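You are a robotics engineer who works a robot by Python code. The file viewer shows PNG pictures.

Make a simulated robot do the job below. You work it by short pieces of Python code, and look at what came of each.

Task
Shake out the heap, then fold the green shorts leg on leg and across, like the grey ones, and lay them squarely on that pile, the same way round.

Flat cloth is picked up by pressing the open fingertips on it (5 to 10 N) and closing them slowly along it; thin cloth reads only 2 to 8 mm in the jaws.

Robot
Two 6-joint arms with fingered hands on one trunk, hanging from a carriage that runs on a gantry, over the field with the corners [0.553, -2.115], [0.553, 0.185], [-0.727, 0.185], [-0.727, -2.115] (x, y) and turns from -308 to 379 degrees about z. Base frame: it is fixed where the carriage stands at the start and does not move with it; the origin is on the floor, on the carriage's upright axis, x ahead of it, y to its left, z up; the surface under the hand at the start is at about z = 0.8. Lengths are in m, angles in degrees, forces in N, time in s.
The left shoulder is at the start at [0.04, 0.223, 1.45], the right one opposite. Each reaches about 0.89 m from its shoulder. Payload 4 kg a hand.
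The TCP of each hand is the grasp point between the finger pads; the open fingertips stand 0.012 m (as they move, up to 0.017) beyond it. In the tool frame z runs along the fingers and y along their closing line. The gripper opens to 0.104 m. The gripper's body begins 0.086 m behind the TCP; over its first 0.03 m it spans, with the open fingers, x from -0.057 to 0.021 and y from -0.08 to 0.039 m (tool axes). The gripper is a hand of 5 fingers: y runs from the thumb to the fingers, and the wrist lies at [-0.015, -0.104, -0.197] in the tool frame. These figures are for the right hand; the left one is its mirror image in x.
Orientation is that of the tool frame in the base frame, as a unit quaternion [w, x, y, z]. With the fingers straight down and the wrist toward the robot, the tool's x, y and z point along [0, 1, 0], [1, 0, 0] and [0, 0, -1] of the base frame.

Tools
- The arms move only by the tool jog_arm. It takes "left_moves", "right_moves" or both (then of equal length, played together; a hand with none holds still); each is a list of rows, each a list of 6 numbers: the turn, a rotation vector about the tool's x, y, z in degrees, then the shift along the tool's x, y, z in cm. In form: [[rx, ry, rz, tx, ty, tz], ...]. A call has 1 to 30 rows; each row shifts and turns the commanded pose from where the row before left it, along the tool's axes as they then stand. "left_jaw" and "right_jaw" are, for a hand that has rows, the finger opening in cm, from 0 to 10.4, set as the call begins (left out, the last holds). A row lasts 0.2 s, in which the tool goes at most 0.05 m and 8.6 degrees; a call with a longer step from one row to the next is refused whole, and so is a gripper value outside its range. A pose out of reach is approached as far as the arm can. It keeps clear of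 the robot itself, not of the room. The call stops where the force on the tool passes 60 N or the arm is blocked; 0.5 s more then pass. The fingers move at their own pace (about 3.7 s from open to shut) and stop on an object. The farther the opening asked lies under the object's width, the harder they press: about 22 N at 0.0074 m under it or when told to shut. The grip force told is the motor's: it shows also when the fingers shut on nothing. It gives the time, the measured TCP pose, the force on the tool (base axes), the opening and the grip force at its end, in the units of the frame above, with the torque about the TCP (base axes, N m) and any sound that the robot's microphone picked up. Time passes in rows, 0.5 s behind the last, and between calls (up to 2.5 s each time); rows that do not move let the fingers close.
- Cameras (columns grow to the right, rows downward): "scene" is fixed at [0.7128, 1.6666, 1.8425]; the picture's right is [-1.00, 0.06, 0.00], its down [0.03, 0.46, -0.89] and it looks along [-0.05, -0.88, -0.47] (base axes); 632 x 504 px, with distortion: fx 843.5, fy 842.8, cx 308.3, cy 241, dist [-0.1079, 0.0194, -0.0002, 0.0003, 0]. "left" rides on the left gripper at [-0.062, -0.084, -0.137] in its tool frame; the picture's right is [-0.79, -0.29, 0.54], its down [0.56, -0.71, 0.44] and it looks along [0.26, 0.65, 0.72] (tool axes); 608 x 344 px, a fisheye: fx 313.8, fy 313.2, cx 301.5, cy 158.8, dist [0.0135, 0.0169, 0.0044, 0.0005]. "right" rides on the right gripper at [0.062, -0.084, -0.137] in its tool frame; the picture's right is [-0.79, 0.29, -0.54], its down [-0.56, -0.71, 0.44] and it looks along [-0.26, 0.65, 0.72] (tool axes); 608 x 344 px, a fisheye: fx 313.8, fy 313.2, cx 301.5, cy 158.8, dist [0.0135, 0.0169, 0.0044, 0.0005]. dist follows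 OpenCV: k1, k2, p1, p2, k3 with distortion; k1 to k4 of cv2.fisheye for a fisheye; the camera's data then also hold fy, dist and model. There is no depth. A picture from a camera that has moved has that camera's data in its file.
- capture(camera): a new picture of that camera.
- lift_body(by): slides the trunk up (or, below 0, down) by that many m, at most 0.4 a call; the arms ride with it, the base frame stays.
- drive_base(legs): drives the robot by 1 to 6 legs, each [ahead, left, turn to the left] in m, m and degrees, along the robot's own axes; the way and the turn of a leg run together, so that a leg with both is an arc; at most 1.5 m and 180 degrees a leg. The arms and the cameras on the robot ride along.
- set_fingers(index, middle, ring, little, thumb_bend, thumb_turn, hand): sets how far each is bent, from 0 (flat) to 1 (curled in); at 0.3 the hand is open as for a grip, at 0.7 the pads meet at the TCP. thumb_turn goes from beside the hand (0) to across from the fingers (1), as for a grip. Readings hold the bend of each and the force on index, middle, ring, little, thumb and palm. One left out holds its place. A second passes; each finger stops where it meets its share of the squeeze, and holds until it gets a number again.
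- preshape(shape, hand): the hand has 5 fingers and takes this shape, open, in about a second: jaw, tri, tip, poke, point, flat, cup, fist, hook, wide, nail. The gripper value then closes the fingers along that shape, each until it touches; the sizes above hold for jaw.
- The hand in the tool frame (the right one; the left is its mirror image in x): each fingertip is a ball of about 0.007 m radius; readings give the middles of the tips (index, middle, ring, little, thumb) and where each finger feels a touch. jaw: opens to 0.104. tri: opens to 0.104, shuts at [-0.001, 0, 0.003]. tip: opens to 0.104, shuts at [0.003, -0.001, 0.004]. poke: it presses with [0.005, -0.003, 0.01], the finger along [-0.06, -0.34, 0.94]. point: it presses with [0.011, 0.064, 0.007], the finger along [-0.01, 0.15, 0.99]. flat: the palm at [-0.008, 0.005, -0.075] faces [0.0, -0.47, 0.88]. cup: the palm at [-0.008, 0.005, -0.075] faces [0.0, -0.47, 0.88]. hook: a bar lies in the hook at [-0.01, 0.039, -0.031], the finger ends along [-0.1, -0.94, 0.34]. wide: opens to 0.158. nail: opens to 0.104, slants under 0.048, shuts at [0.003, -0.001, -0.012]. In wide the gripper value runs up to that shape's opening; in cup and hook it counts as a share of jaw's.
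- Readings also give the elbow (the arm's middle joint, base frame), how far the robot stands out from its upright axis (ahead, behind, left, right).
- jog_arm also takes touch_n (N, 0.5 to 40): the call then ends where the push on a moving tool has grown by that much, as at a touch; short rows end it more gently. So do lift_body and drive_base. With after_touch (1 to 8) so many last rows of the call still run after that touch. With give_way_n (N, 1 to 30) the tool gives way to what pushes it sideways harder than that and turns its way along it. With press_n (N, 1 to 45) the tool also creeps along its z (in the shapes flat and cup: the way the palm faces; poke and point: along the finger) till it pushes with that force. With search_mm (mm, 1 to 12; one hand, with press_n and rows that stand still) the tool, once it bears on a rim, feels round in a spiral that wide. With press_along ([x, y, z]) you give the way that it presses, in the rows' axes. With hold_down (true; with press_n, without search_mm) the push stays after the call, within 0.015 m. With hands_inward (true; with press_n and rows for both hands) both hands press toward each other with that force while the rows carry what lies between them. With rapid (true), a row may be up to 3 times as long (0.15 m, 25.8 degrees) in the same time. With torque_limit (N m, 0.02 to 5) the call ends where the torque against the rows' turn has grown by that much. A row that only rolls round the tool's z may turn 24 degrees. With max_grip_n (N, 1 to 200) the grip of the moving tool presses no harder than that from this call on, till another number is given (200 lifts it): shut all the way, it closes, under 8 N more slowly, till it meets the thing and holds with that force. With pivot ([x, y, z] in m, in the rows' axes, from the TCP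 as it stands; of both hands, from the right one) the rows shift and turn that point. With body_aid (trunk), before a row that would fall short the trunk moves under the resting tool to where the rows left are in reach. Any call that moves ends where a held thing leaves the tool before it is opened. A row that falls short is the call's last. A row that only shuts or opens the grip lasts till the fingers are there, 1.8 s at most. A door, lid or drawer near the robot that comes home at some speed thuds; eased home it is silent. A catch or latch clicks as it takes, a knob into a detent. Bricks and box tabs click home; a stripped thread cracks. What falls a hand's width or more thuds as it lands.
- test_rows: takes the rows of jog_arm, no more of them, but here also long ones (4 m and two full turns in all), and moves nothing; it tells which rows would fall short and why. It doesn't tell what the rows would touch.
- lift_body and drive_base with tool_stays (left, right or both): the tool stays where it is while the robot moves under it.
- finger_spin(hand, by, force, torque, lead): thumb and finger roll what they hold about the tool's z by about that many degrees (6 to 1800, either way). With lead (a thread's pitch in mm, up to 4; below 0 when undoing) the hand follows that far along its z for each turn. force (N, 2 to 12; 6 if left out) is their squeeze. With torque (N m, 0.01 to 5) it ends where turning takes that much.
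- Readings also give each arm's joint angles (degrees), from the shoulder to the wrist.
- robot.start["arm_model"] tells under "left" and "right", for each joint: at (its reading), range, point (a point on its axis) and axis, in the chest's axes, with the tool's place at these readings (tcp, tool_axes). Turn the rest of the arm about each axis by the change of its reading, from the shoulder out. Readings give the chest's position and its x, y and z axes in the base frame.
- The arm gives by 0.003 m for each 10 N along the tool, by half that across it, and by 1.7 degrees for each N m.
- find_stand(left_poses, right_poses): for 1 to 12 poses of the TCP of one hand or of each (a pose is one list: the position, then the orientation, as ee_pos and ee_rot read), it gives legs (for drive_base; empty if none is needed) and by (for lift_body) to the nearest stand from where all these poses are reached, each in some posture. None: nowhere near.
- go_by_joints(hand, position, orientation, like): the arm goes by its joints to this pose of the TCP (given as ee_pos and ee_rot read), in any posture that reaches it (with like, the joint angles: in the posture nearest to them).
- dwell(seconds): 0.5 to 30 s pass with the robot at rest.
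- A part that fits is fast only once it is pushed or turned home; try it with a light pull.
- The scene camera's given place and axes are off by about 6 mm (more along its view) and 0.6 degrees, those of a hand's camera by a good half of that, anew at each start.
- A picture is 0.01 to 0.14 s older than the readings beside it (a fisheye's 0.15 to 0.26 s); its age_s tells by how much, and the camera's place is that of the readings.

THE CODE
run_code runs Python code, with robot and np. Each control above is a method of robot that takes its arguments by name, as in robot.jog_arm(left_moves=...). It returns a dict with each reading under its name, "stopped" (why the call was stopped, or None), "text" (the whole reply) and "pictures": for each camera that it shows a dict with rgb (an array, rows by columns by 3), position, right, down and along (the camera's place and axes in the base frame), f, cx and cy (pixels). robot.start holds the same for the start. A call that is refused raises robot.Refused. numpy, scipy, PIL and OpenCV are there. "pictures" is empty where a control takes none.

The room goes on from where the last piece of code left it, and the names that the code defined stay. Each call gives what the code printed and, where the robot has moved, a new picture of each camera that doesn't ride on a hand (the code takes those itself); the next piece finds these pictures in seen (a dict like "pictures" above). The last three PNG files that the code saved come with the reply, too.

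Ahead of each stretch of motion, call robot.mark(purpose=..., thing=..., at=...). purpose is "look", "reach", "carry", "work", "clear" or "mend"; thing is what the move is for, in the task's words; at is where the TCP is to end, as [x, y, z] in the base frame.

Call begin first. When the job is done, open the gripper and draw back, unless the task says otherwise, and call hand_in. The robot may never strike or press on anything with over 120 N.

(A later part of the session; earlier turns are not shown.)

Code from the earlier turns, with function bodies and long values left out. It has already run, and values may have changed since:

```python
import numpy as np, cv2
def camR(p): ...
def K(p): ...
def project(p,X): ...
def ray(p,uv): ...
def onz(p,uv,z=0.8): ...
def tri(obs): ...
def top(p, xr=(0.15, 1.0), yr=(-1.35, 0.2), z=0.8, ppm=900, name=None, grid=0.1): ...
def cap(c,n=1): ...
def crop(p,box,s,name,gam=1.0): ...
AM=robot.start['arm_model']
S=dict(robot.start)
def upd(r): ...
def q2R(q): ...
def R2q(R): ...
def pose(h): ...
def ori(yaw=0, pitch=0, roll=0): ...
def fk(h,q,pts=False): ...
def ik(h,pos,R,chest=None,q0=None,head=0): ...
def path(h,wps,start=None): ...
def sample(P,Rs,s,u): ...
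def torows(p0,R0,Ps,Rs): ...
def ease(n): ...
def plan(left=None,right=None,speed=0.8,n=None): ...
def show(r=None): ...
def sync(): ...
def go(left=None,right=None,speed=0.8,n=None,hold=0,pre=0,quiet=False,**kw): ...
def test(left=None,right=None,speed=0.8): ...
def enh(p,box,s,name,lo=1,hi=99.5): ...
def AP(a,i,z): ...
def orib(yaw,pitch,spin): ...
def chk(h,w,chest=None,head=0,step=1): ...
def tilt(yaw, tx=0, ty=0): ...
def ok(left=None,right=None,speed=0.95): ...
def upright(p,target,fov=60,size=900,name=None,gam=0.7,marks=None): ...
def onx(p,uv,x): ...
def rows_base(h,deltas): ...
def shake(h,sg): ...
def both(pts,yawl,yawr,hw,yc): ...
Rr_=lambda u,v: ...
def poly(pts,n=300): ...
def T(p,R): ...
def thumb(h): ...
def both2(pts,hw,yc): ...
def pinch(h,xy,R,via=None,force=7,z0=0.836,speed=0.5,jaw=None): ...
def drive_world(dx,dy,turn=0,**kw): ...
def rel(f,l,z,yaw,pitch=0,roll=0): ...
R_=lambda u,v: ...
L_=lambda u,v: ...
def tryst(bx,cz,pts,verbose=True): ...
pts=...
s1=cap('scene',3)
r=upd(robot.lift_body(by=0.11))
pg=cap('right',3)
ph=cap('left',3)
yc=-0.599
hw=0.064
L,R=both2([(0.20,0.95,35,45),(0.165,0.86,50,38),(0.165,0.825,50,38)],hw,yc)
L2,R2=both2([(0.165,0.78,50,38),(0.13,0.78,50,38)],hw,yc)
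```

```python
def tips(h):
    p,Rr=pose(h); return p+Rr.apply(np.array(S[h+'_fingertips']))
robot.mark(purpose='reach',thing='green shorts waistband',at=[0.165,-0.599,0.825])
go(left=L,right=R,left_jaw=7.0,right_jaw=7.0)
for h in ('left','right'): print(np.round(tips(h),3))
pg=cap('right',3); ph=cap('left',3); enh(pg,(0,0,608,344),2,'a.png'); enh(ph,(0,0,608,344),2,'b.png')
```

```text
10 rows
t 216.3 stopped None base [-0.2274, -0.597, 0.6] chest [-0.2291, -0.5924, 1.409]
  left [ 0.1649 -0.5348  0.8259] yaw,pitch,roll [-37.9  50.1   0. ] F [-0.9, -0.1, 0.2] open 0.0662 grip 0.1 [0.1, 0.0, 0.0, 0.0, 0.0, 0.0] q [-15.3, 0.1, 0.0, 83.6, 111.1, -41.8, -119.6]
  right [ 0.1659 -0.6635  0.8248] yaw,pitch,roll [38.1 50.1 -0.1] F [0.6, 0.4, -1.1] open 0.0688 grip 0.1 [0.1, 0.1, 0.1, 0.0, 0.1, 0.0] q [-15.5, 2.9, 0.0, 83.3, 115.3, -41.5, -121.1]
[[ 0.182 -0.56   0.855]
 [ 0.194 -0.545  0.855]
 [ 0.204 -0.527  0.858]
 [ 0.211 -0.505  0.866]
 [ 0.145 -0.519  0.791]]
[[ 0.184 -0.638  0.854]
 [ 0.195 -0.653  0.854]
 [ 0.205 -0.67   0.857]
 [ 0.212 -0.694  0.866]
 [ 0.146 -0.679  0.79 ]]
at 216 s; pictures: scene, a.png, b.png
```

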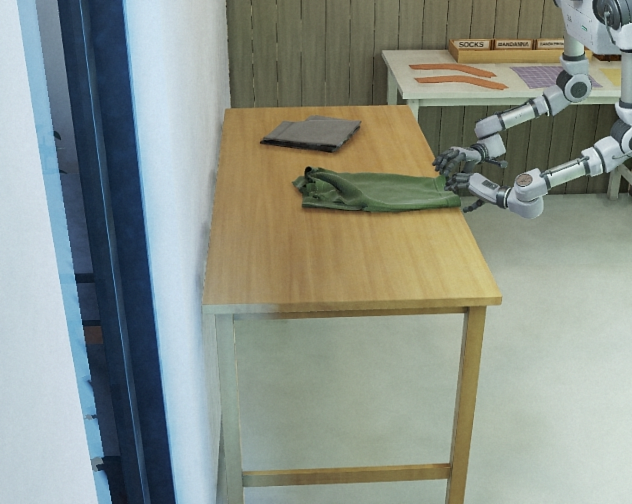

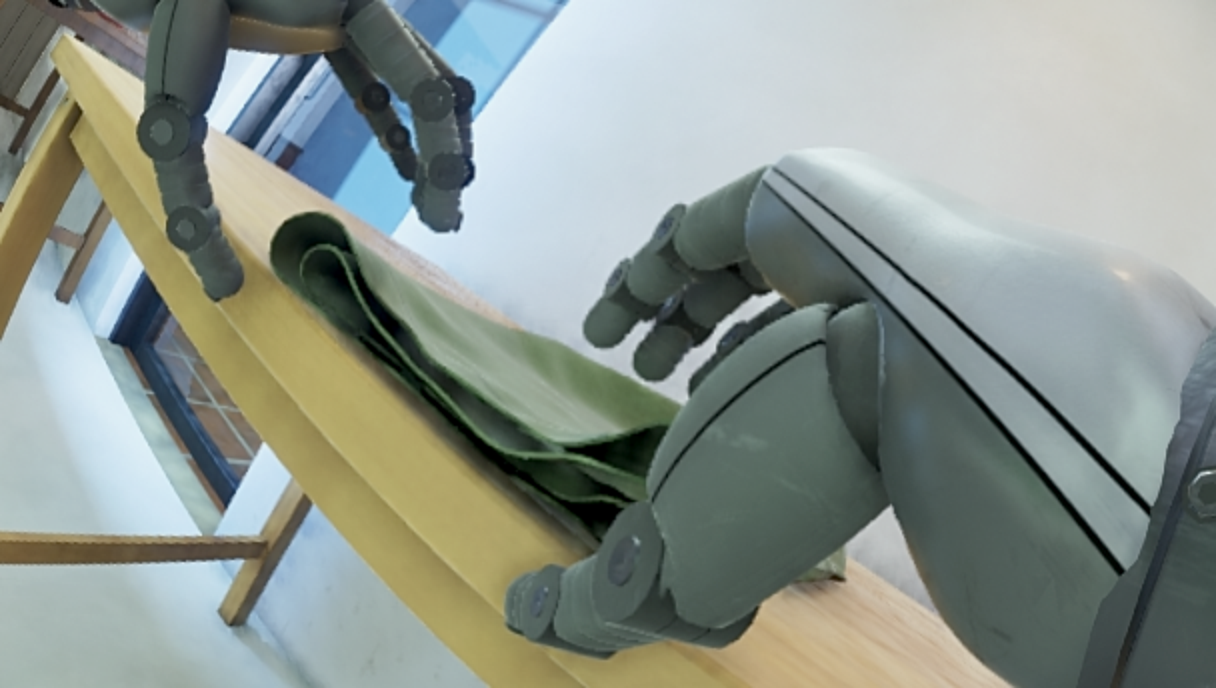

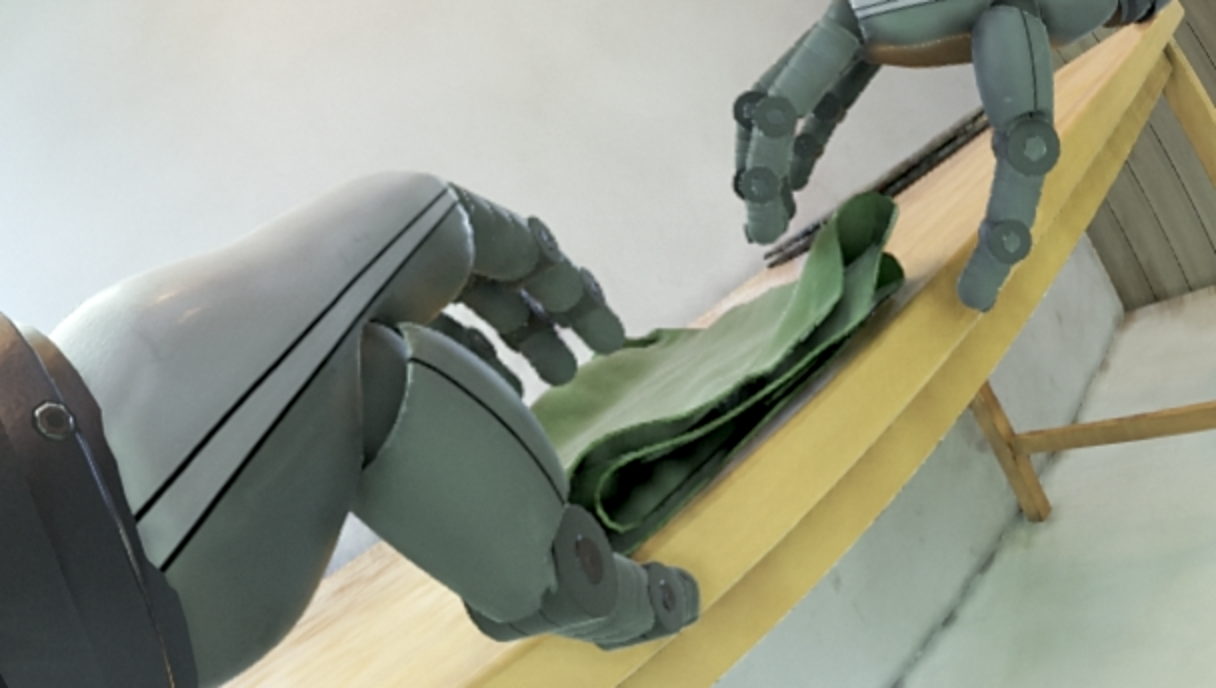

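```python
robot.mark(purpose='reach',thing='green shorts waistband',at=[0.135,-0.599,0.785])
L,R=both2([(0.167,0.80,50,38),(0.171,0.786,50,38)],0.060,yc)
go(left=L,right=R,speed=0.35)
dn=[0,-float(np.sin(np.radians(50))),float(np.cos(np.radians(50)))]
L,R=both2([(0.135,0.786,50,38)],0.060,yc)
go(left=L,right=R,n=6,pre=2,press_n=3.5,press_along=dn)
for h in ('left','right'): print(np.round(tips(h),3))
pg=cap('right',3); ph=cap('left',3); enh(pg,(0,0,608,344),2,'a.png'); enh(ph,(0,0,608,344),2,'b.png')
s1=cap('scene',3); enh(s1,(277,127,497,247),5,'c.png')
```

```text
3 rows
t 218.0 stopped None base [-0.2274, -0.597, 0.6] chest [-0.229, -0.5924, 1.409]
  left [ 0.1717 -0.5396  0.786 ] yaw,pitch,roll [-38.1  50.   -0. ] F [-1.2, 0.1, 0.3] open 0.0662 grip 0.0 [0.0, 0.0, 0.0, 0.0, 0.0, 0.1] q [-8.6, 0.5, 0.0, 67.7, 120.2, -46.0, -131.6]
  right [ 0.1718 -0.6587  0.7863] yaw,pitch,roll [38.1 50.1 -0.1] F [1.1, 0.2, -0.3] open 0.0688 grip 0.0 [0.1, 0.0, 0.0, 0.0, 0.0, 0.0] q [-9.2, 2.8, 0.0, 68.0, 123.2, -46.2, -132.2]
left off by [ 0.0012 -0.0003 -0.0039] 0.1
right off by [ 0.0026 -0.0005 -0.0043] 0.4
8 rows
t 220.1 stopped None base [-0.2274, -0.597, 0.6] chest [-0.2285, -0.5925, 1.409]
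  left [ 0.1362 -0.5393  0.7821] yaw,pitch,roll [-37.9  50.1   0. ] F [-0.1, -0.6, 2.6] open 0.0695 grip 0.0 [0.0, 0.0, 0.0, 0.0, 0.0, 0.0] q [-13.3, 0.9, 0.0, 70.1, 122.4, -47.3, -134.2]
  right [ 0.1376 -0.6595  0.7817] yaw,pitch,roll [38.  50.3 -0.2] F [2.3, 0.6, 3.0] open 0.0709 grip 0.1 [0.1, 0.1, 0.0, 0.0, 0.1, 0.0] q [-13.5, 3.2, 0.0, 69.7, 125.9, -47.7, -135.4]
[[ 0.154 -0.564  0.811]
 [ 0.166 -0.55   0.812]
 [ 0.177 -0.533  0.815]
 [ 0.182 -0.509  0.823]
 [ 0.117 -0.524  0.747]]
[[ 0.156 -0.634  0.811]
 [ 0.168 -0.648  0.813]
 [ 0.178 -0.666  0.814]
 [ 0.183 -0.69   0.823]
 [ 0.118 -0.675  0.747]]
at 220 s; pictures: scene, a.png, b.png, c.png
```

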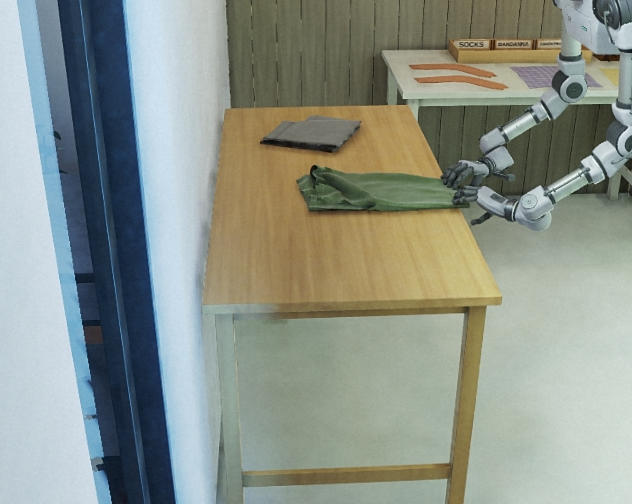

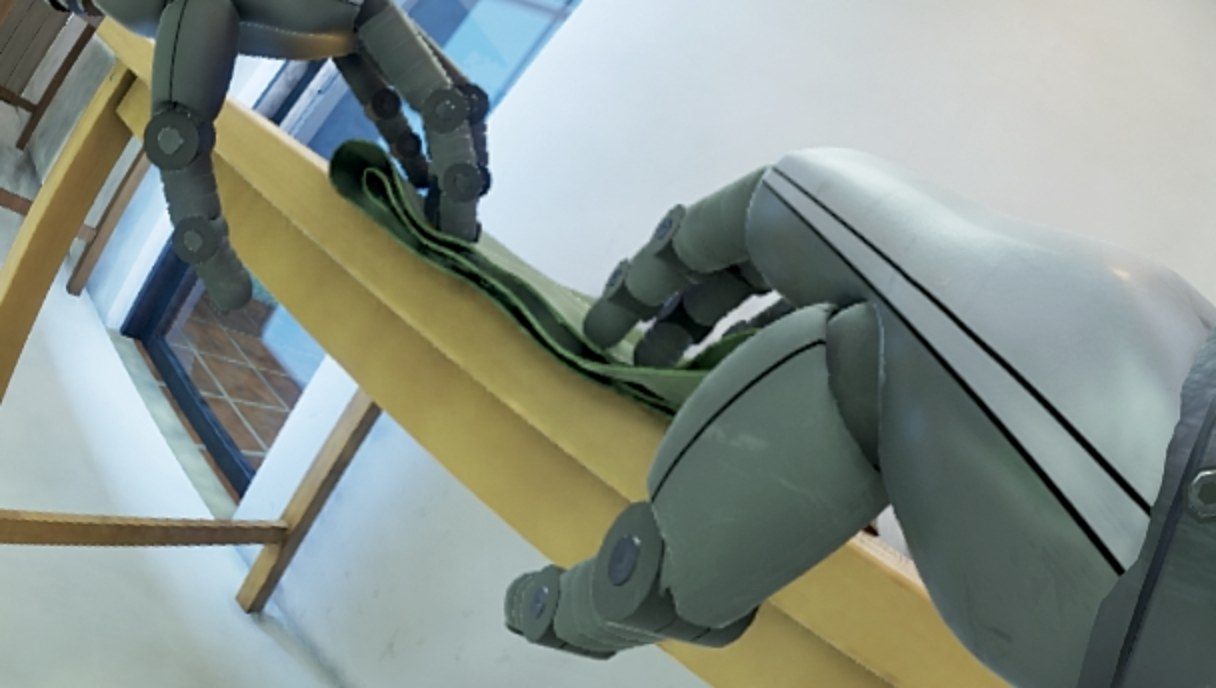

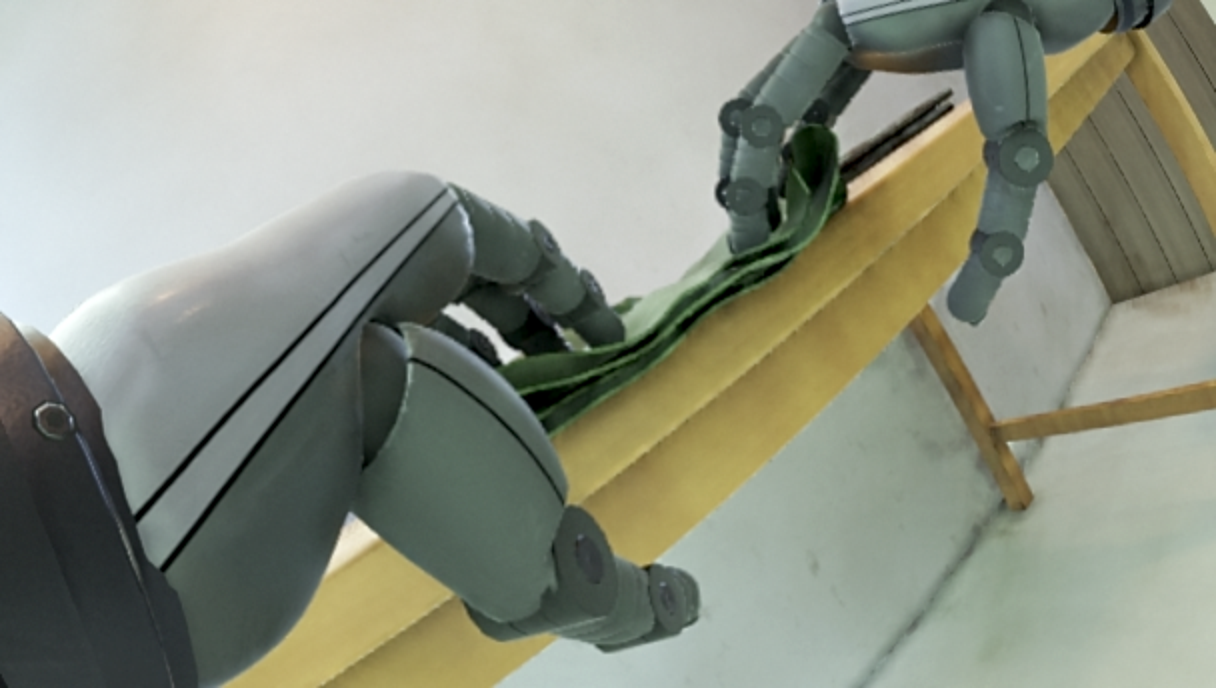

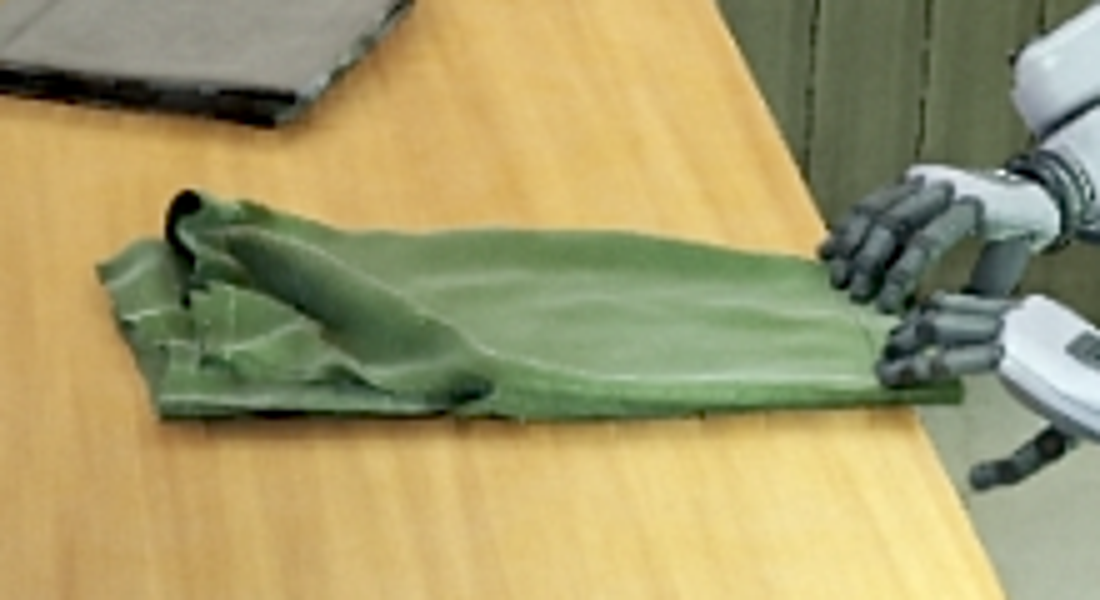

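```python
robot.mark(purpose='reach',thing='green shorts waistband',at=[0.163,-0.599,0.826])
def thw(pts,hw,yc,p=50,yw=38):
    return [T((x,yc+hw,z),ori(-yw,p)) for x,z in pts],[T((x,yc-hw,z),ori(yw,p)) for x,z in pts]
L,R=thw([(0.13,0.768),(0.148,0.785),(0.150,0.805),(0.157,0.818)],0.061,-0.598)
print(ok(left=L,right=R,speed=0.3))
go(left=L,right=R,speed=0.3,left_jaw=5.4,right_jaw=5.4)
for h in ('left','right'): print(np.round(tips(h),3))
pg=cap('right',3); ph=cap('left',3); enh(pg,(0,0,608,344),2,'a.png'); enh(ph,(0,0,608,344),2,'b.png')
```

```text
OK
7 rows
t 222.4 stopped None base [-0.2274, -0.597, 0.6] chest [-0.2291, -0.5924, 1.409]
  left [ 0.1723 -0.5497  0.8454] yaw,pitch,roll [-37.9  50.   -0.1] F [-1.3, -0.1, -0.2] open 0.0533 grip 0.0 [0.0, 0.1, 0.1, 0.0, 0.0, 0.0] q [-16.3, -2.9, 0.0, 88.9, 103.5, -40.4, -113.5]
  right [ 0.1716 -0.6463  0.8452] yaw,pitch,roll [38.1 49.9  0.1] F [0.8, 0.3, -0.8] open 0.0533 grip 0.1 [0.0, 0.1, 0.0, 0.0, 0.0, 0.0] q [-16.9, -0.3, 0.0, 89.4, 106.9, -39.5, -114.0]
[[ 0.186 -0.571  0.869]
 [ 0.198 -0.556  0.868]
 [ 0.208 -0.541  0.871]
 [ 0.213 -0.519  0.88 ]
 [ 0.156 -0.537  0.816]]
[[ 0.185 -0.624  0.869]
 [ 0.197 -0.639  0.869]
 [ 0.207 -0.655  0.871]
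 [ 0.213 -0.678  0.879]
 [ 0.155 -0.658  0.816]]
at 222 s; pictures: scene, a.png, b.png
```

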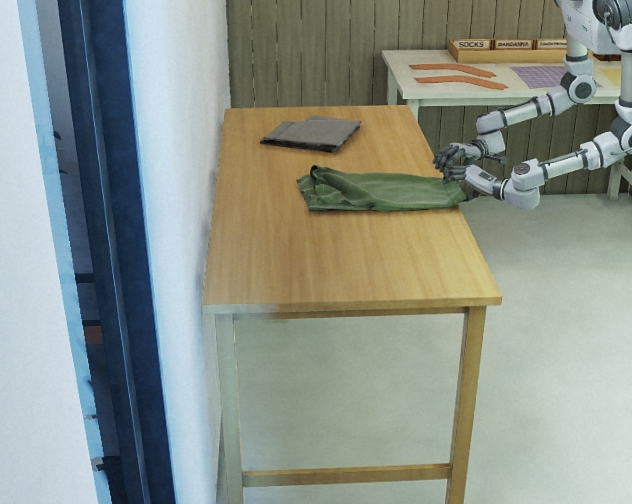

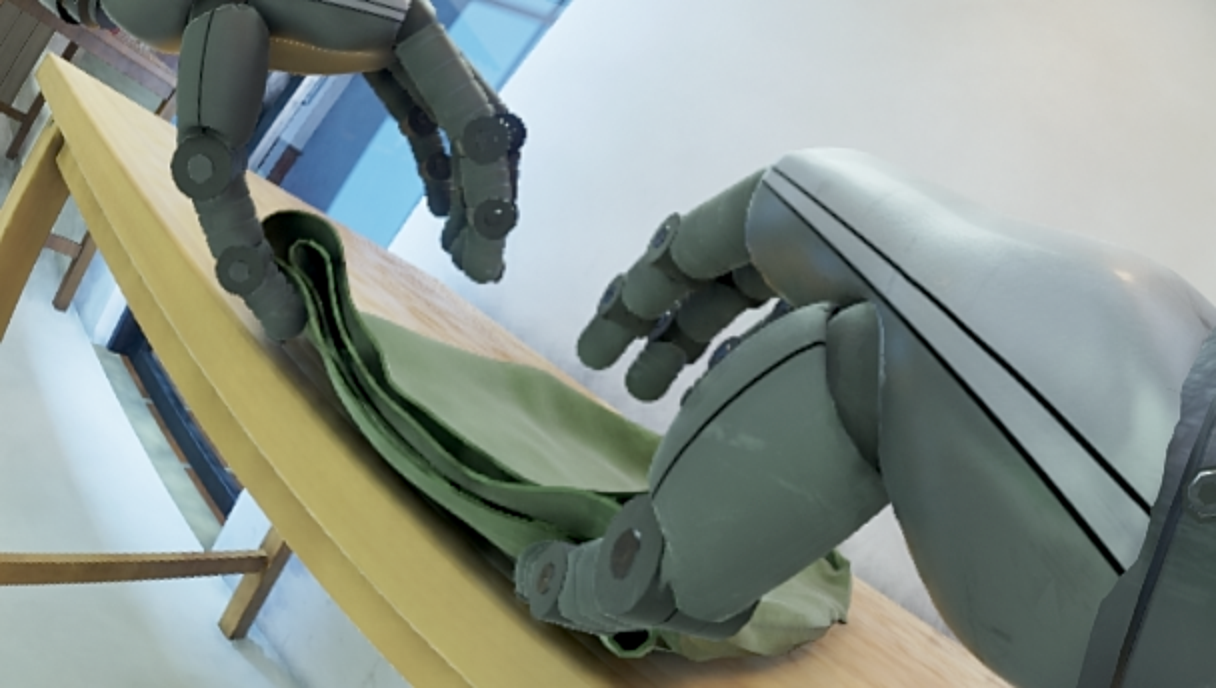

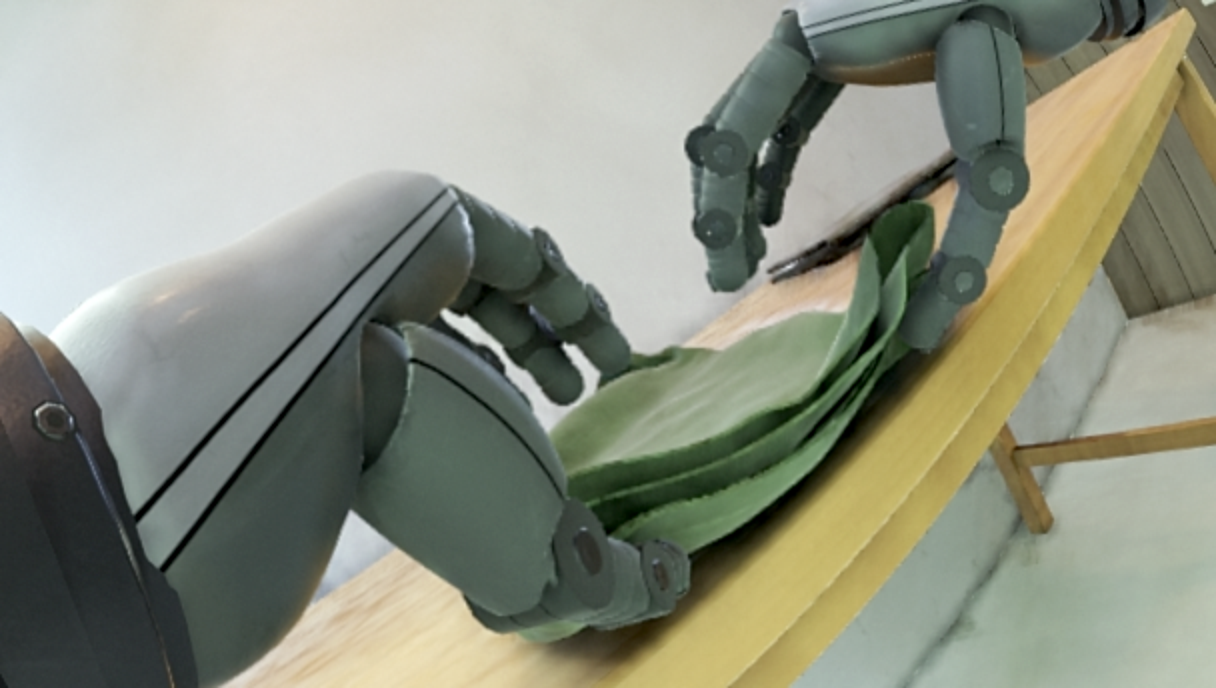

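```python
robot.mark(purpose='reach',thing='green shorts waistband',at=[0.168,-0.598,0.826])
L,R=both2([(0.168,0.826,50,38)],0.058,-0.598)
go(left=L,right=R,n=9,hold=3,left_jaw=0,right_jaw=0)
for h in ('left','right'): print(np.round(tips(h),3))
pg=cap('right',3); ph=cap('left',3); enh(pg,(0,0,608,344),2,'a.png'); enh(ph,(0,0,608,344),2,'b.png')
```

```text
12 rows
t 225.2 stopped None base [-0.2274, -0.597, 0.6] chest [-0.2291, -0.5924, 1.409]
  left [ 0.1671 -0.5402  0.8254] yaw,pitch,roll [-37.9  50.   -0.1] F [-1.3, -1.8, -0.1] open 0.0 grip 21.5 [0.1, 0.0, 0.1, 0.1, 0.1, 0.1] q [-14.8, -0.6, 0.0, 83.1, 110.5, -41.8, -119.7]
  right [ 0.1677 -0.6557  0.8244] yaw,pitch,roll [38.  50.1  0.2] F [0.7, 2.2, -0.6] open 0.0 grip 22.2 [0.0, 0.0, 0.1, 0.1, 0.1, 0.0] q [-15.2, 1.8, 0.0, 83.1, 114.0, -41.3, -120.6]
[[ 0.168 -0.548  0.826]
 [ 0.178 -0.536  0.825]
 [ 0.184 -0.52   0.826]
 [ 0.186 -0.5    0.834]
 [ 0.162 -0.537  0.813]]
[[ 0.169 -0.647  0.824]
 [ 0.18  -0.66   0.825]
 [ 0.184 -0.676  0.824]
 [ 0.187 -0.696  0.833]
 [ 0.165 -0.659  0.813]]
at 225 s; pictures: scene, a.png, b.png
```

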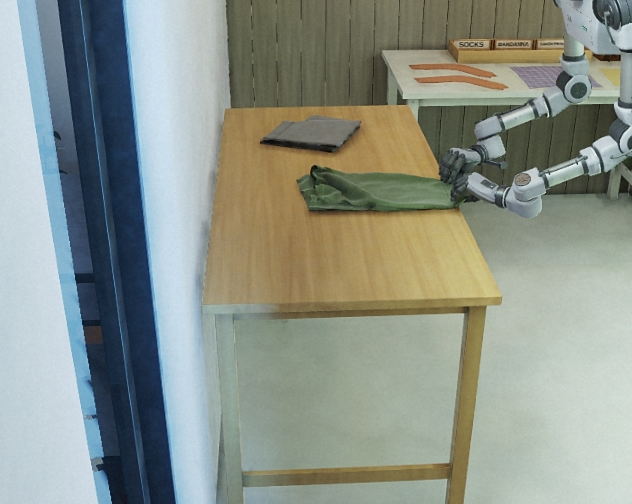

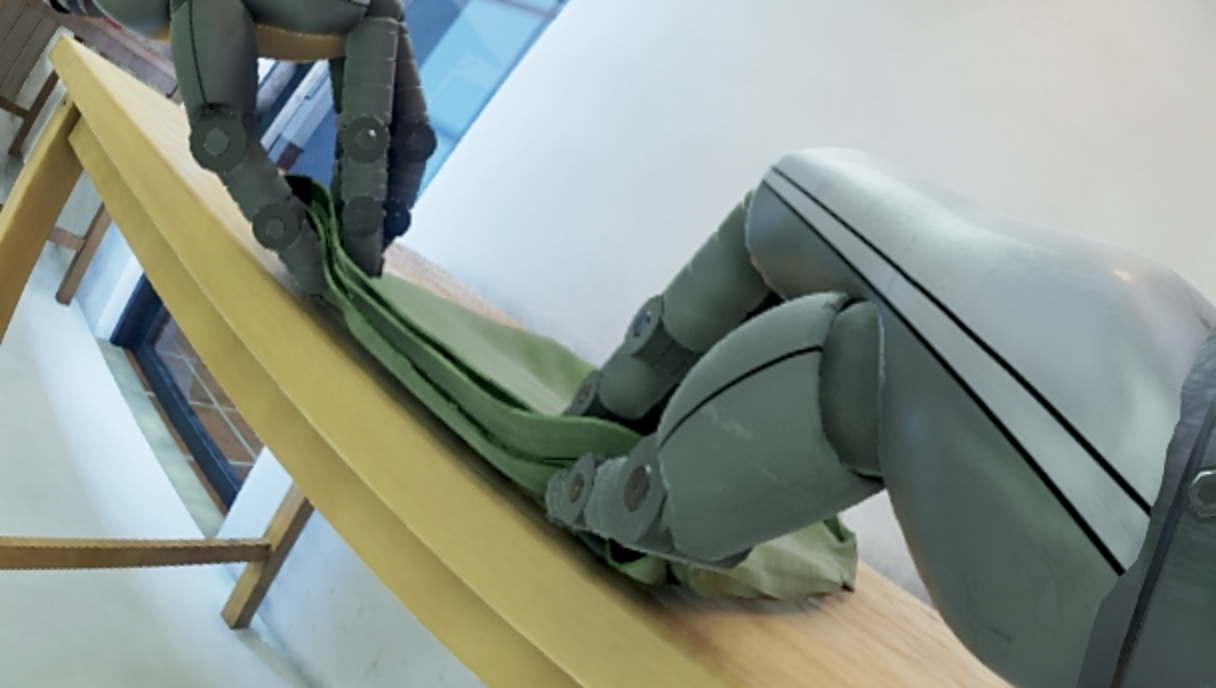

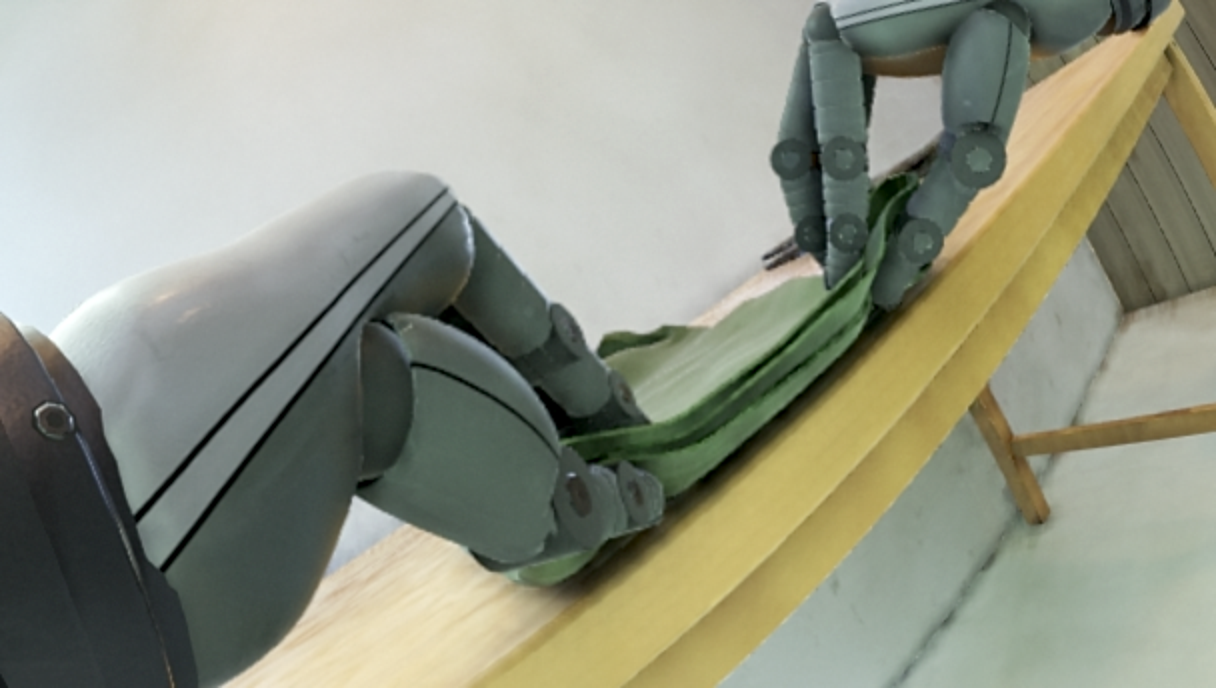

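```python
yc=-0.598;hw=0.057
for yt,pt in ((45,55),(52,55),(58,55),(55,62),(45,62),(50,45)):
    L,R=both2([(0.19,0.92,52,40),(0.24,1.08,pt,(40+yt)/2+3),(0.26,1.21,pt,yt)],hw,yc)
    L2,R2=both2([(0.19,1.13,pt,yt),(0.12,1.05,pt-5,yt),(0.21,1.04,38,yt+3),(0.30,0.98,24,55),(0.37,0.89,12,54),(0.39,0.845,5,54)],hw,yc)
    print(yt,pt,ok(left=L,right=R)[:100],'|',ok(left=L+L2,right=R+R2)[:150])
```

```text
45 55 left hand would fall short: row 8, 9, 10 (row 8: the arm would meet the robot's body; short by 0.009 | left hand would fall short: row 10, 11, 27 (row 10: the arm would meet the robot's body; short by 0.045 m and 0.0 degrees; another posture of the arm 
52 55 OK | left hand would fall short: row 22, 23, 24, 25, 26, 27 (row 22: the arm would meet the robot's body; short by 0.028 m and 4.0 degrees; another posture
58 55 OK | left hand would fall short: row 22, 23, 24, 25, 26, 27 (row 22: the arm would meet the robot's body; short by 0.012 m and 2.0 degrees; another posture
55 62 OK | left hand would fall short: row 23, 24, 25, 26, 27, 28 (row 23: the arm would meet the robot's body; short by 0.021 m and 3.0 degrees; another posture
45 62 left hand would fall short: row 10 (row 10: the arm would meet the robot's body; short by 0.011 m an | left hand would fall short: row 11, 19, 20, 21, 24, 25, 26, 27, 28 (row 11: the arm would meet the robot's body; short by 0.007 m and 0.0 degrees; ano
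50 45 left hand would fall short: row 7, 8, 9, 10 (row 7: the arm would meet the robot's body; short by 0. | left hand would fall short: row 8, 9, 10, 11, 25, 26, 27 (row 8: the arm would meet the robot's body; short by 0.011 m and 1.0 degrees; another postur
at 225 s; pictures: scene
```

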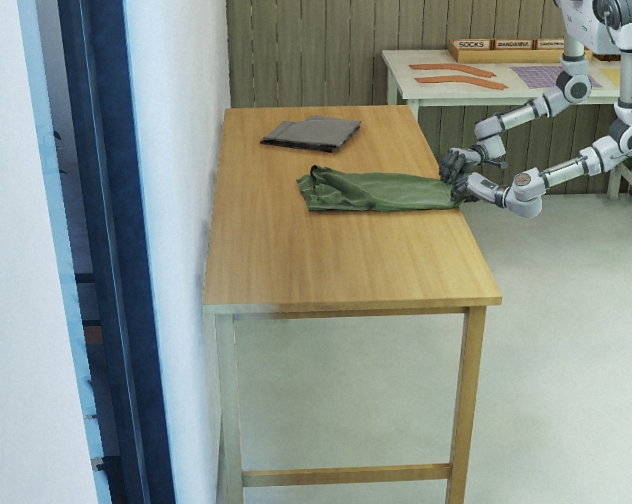

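```python
robot.mark(purpose='work',thing='green shorts',at=[0.26,-0.598,1.21])
L,R=both2([(0.19,0.92,52,40),(0.24,1.08,55,49),(0.26,1.21,55,52)],hw,yc)
go(left=L,right=R,speed=0.6,hold=2)
pg=cap('right',2); ph=cap('left',2); enh(pg,(0,0,608,344),2,'a.png'); enh(ph,(0,0,608,344),2,'b.png')
s1=cap('scene',3); enh(s1,(300,20,520,240),4,'c.png')
```

```text
16 rows
t 228.6 stopped None base [-0.2274, -0.597, 0.6] chest [-0.2292, -0.5924, 1.409]
  left [ 0.2598 -0.5419  1.2091] yaw,pitch,roll [-51.8  55.1   0.1] F [-0.9, -1.3, -0.8] open 0.0 grip 22.0 [0.0, 0.0, 0.0, 0.1, 0.0, 0.0] q [4.3, -7.7, 0.0, 133.1, 57.4, -68.5, -39.6]
  right [ 0.2618 -0.6552  1.2081] yaw,pitch,roll [52.  55.   0.3] F [0.9, 1.8, -2.2] open 0.0 grip 22.3 [0.1, 0.0, 0.0, 0.1, 0.1, 0.0] q [3.6, -1.1, 0.0, 133.5, 60.4, -63.9, -36.7]
at 229 s; pictures: scene, a.png, b.png, c.png
```

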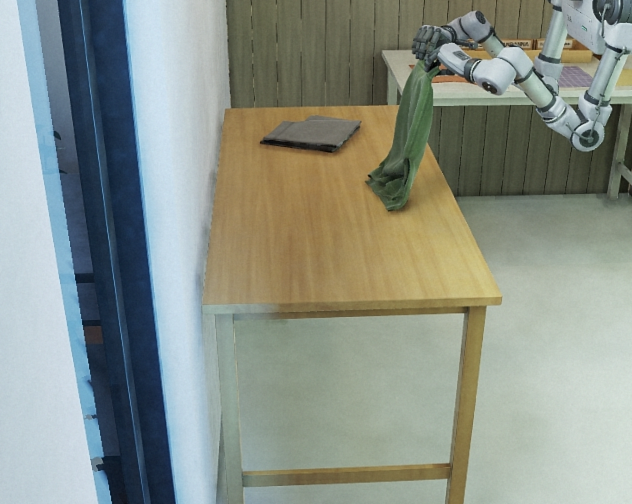

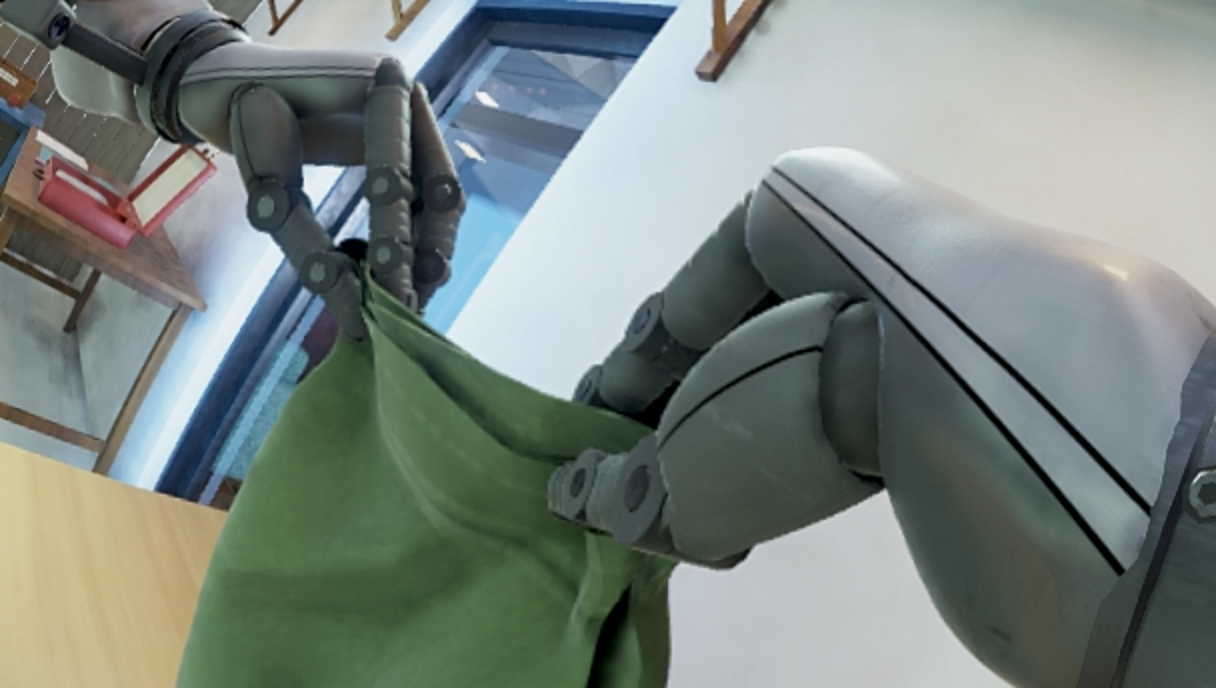

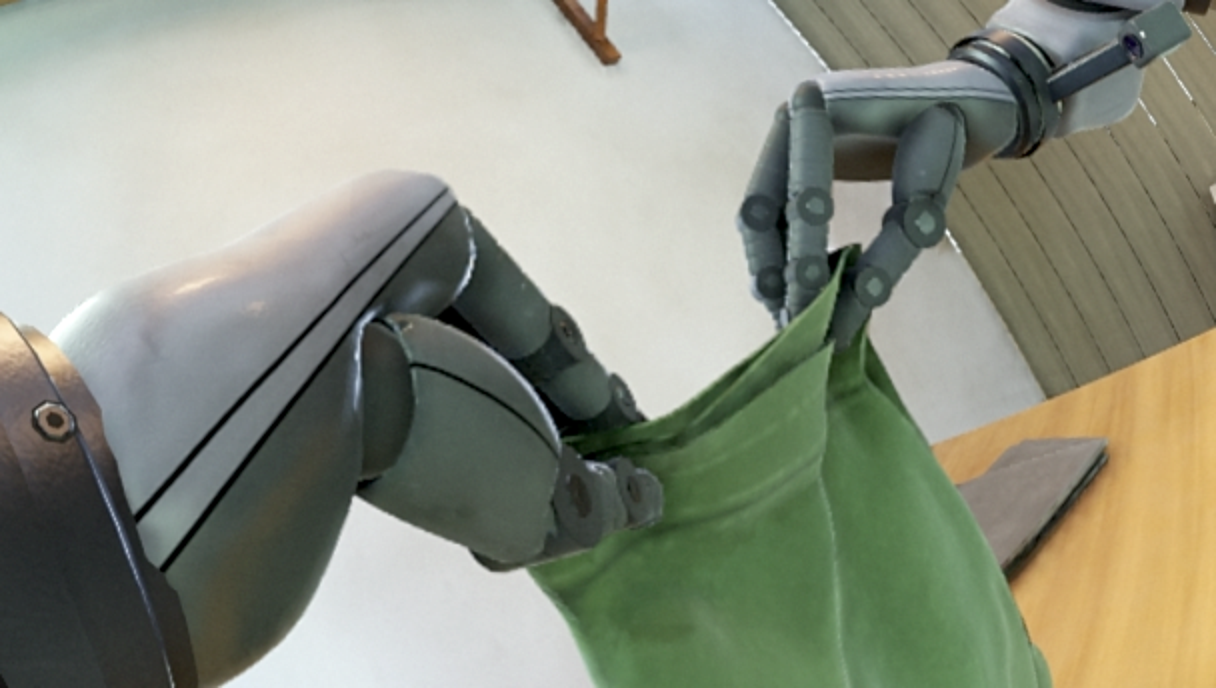

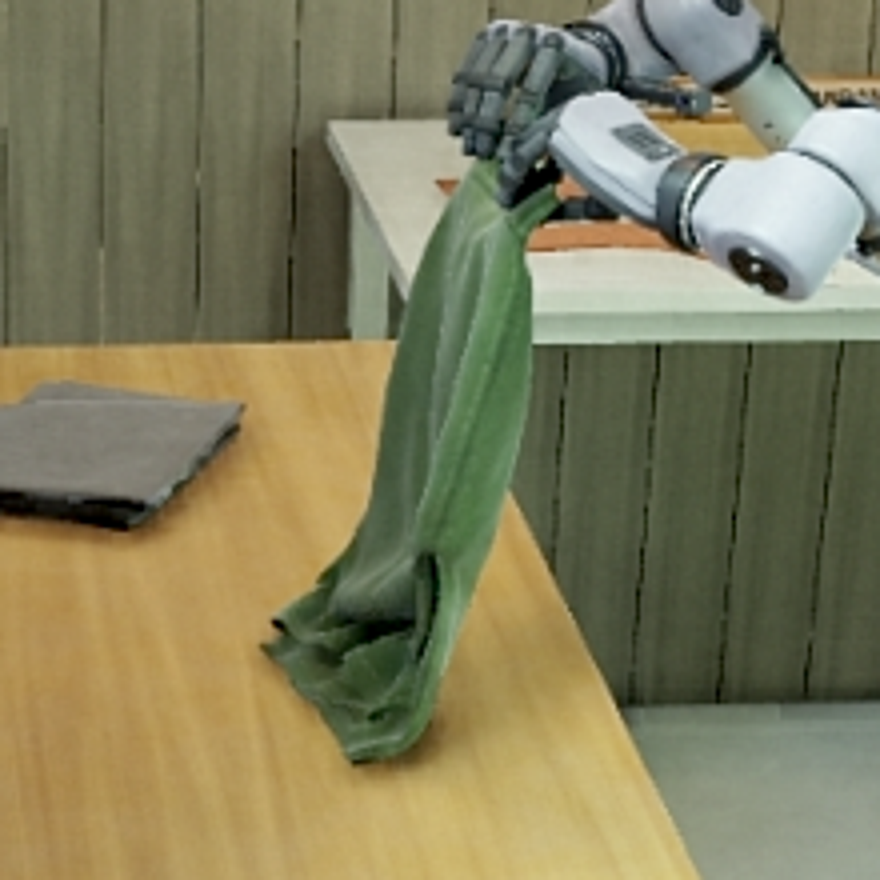

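```python
robot.mark(purpose='work',thing='green shorts',at=[0.35,-0.598,1.32])
for yw,pt in ((52,55),(55,58),(58,60)):
    L,R=both2([(0.31,1.25,pt,yw),(0.35,1.32,pt,yw)],hw,yc)
    t=ok(left=L,right=R); print(t)
    if t=='OK': break
if t=='OK':
    go(left=L,right=R,speed=0.5,hold=3)
    s1=cap('scene',1); enh(s1,(280,0,500,220),4,'c.png')
    pg=cap('right',1); ph=cap('left',1); enh(pg,(0,0,608,344),2,'a.png'); enh(ph,(0,0,608,344),2,'b.png')
```

```text
OK
10 rows
t 231.0 stopped None base [-0.2274, -0.597, 0.6] chest [-0.2291, -0.5924, 1.409]
  left [ 0.3497 -0.5418  1.3187] yaw,pitch,roll [-52.   55.   -0.1] F [-1.1, -1.7, -1.0] open 0.0 grip 21.9 [0.1, 0.0, 0.0, 0.0, 0.0, 0.0] q [28.6, -7.2, 0.0, 121.3, 51.9, -73.5, -27.2]
  right [ 0.3517 -0.6556  1.317 ] yaw,pitch,roll [51.8 55.   0.3] F [0.8, 2.0, -2.3] open 0.0 grip 22.1 [0.0, 0.1, 0.1, 0.0, 0.0, 0.0] q [27.9, -1.7, 0.0, 122.0, 55.0, -70.6, -24.9]
at 232 s; pictures: scene, c.png, a.png, b.png
```

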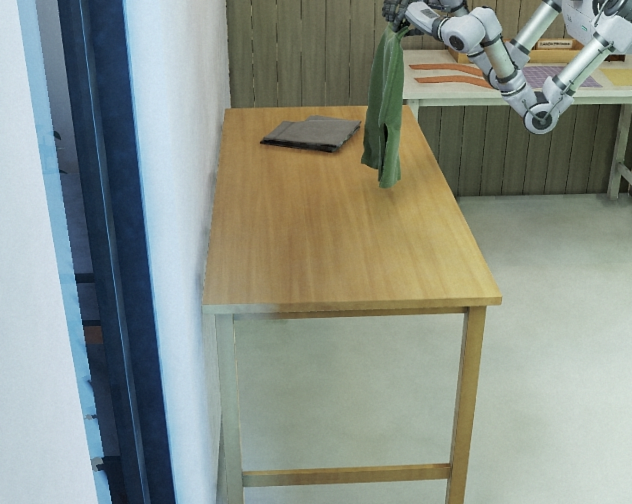

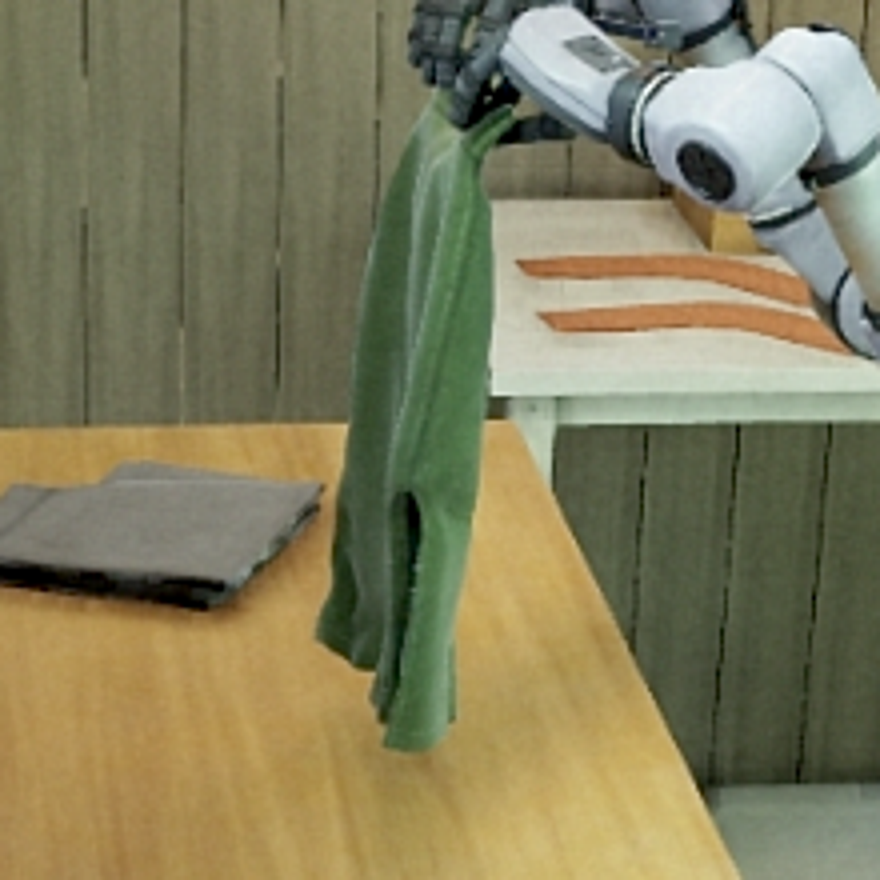

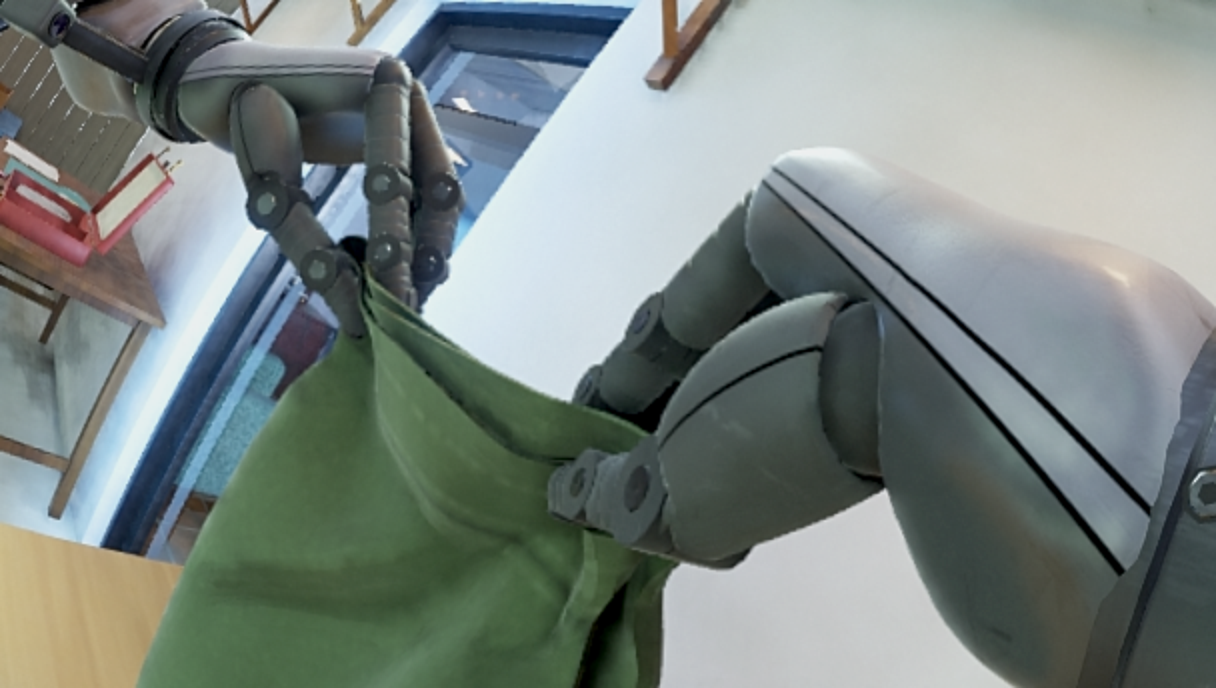

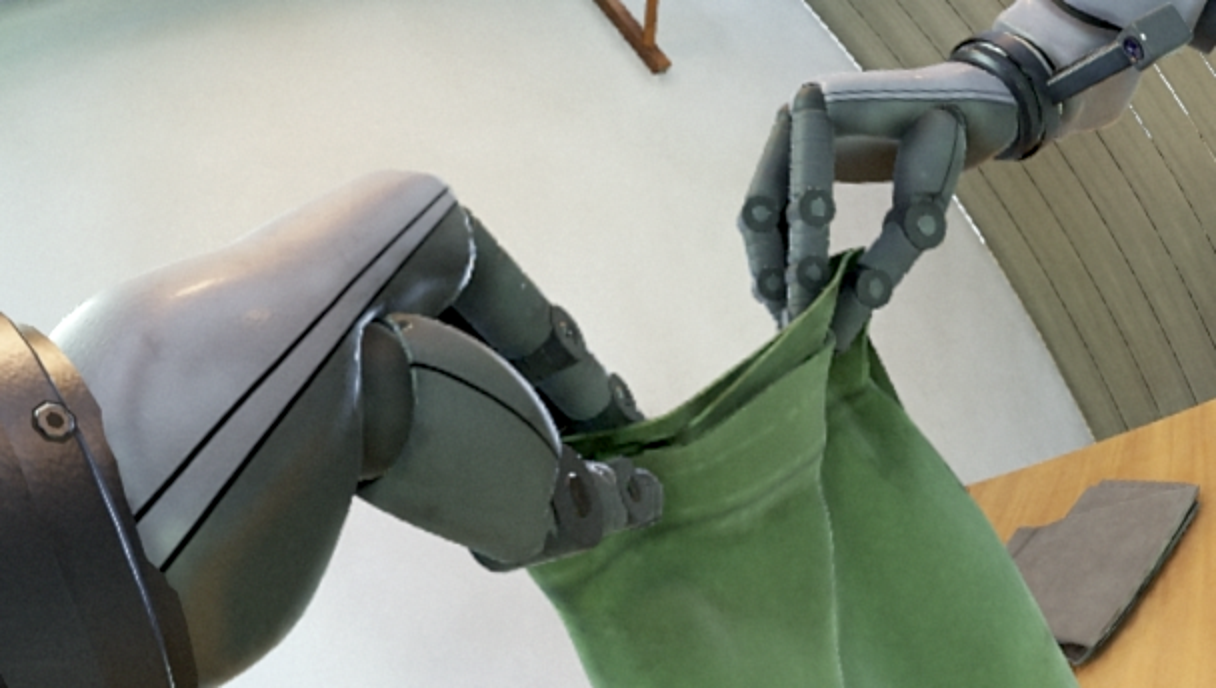

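```python
def ony(p,uv,y):
    r=ray(p,uv)[0];o=np.array(p['position']);return o+r*(y-o[1])/r[1]
print(ony(s1,(383.75,187.5),-0.50),ony(s1,(383.75,187.5),-0.47),ony(s1,(359,159.5),-0.74),ony(s1,(382,123),-0.48))
pts=[(0.45,1.31,55,50),(0.45,1.29,55,50),(0.35,1.245,55,52),(0.25,1.185,55,53),(0.17,1.10,55,53)]
L,R=both2(pts,hw,yc); print(ok(left=L,right=R))
```

```text
[ 0.37301333 -0.5         0.86732179] [ 0.37771822 -0.47        0.88082468] [ 0.4162993  -0.74        0.85599225] [ 0.38859967 -0.48        1.0676749 ]
OK
at 234 s; pictures: scene
```

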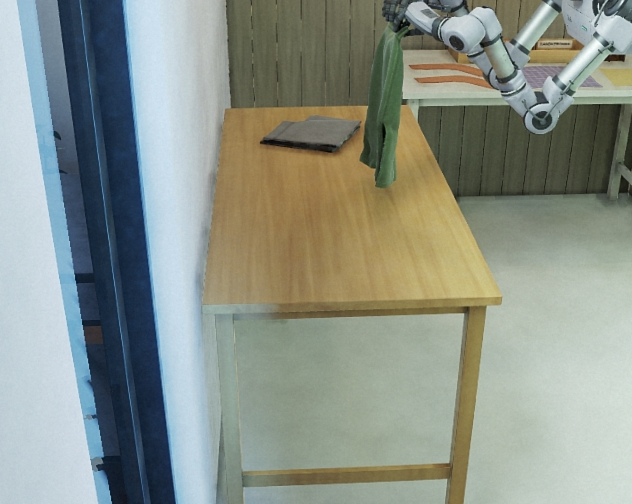

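```python
robot.mark(purpose='work',thing='green shorts',at=[0.2,-0.598,1.13])
L,R=both2([(0.46,1.295,55,50)],hw,yc)
go(left=L,right=R,n=6,quiet=True)
L,R=both2([(0.42,1.268,55,51),(0.34,1.235,55,52),(0.26,1.185,55,53),(0.20,1.125,55,53)],hw,yc)
go(left=L,right=R,speed=0.55)
s1=cap('scene',3); enh(s1,(300,20,520,240),4,'c.png')
top(s1,(0.10,0.70),(-0.9,-0.40),z=0.807,ppm=1400,name='a.png',grid=0.05)
```

```text
12 rows
t 238.3 stopped None base [-0.2274, -0.597, 0.6] chest [-0.2293, -0.5925, 1.409]
  left [ 0.1991 -0.5418  1.124 ] yaw,pitch,roll [-53.2  55.2  -0. ] F [-0.7, -1.8, -0.6] open 0.0 grip 22.1 [0.0, 0.0, 0.0, 0.0, 0.0, 0.0] q [-11.6, -3.3, 0.0, 133.1, 69.2, -60.4, -54.8]
  right [ 0.1992 -0.6553  1.1254] yaw,pitch,roll [52.7 54.8 -0.3] F [1.4, 1.5, -1.9] open 0.0 grip 22.0 [0.0, 0.0, 0.1, 0.0, 0.0, 0.0] q [-12.7, 2.2, 0.0, 134.4, 70.6, -56.0, -52.5]
at 239 s; pictures: scene, c.png, a.png
```

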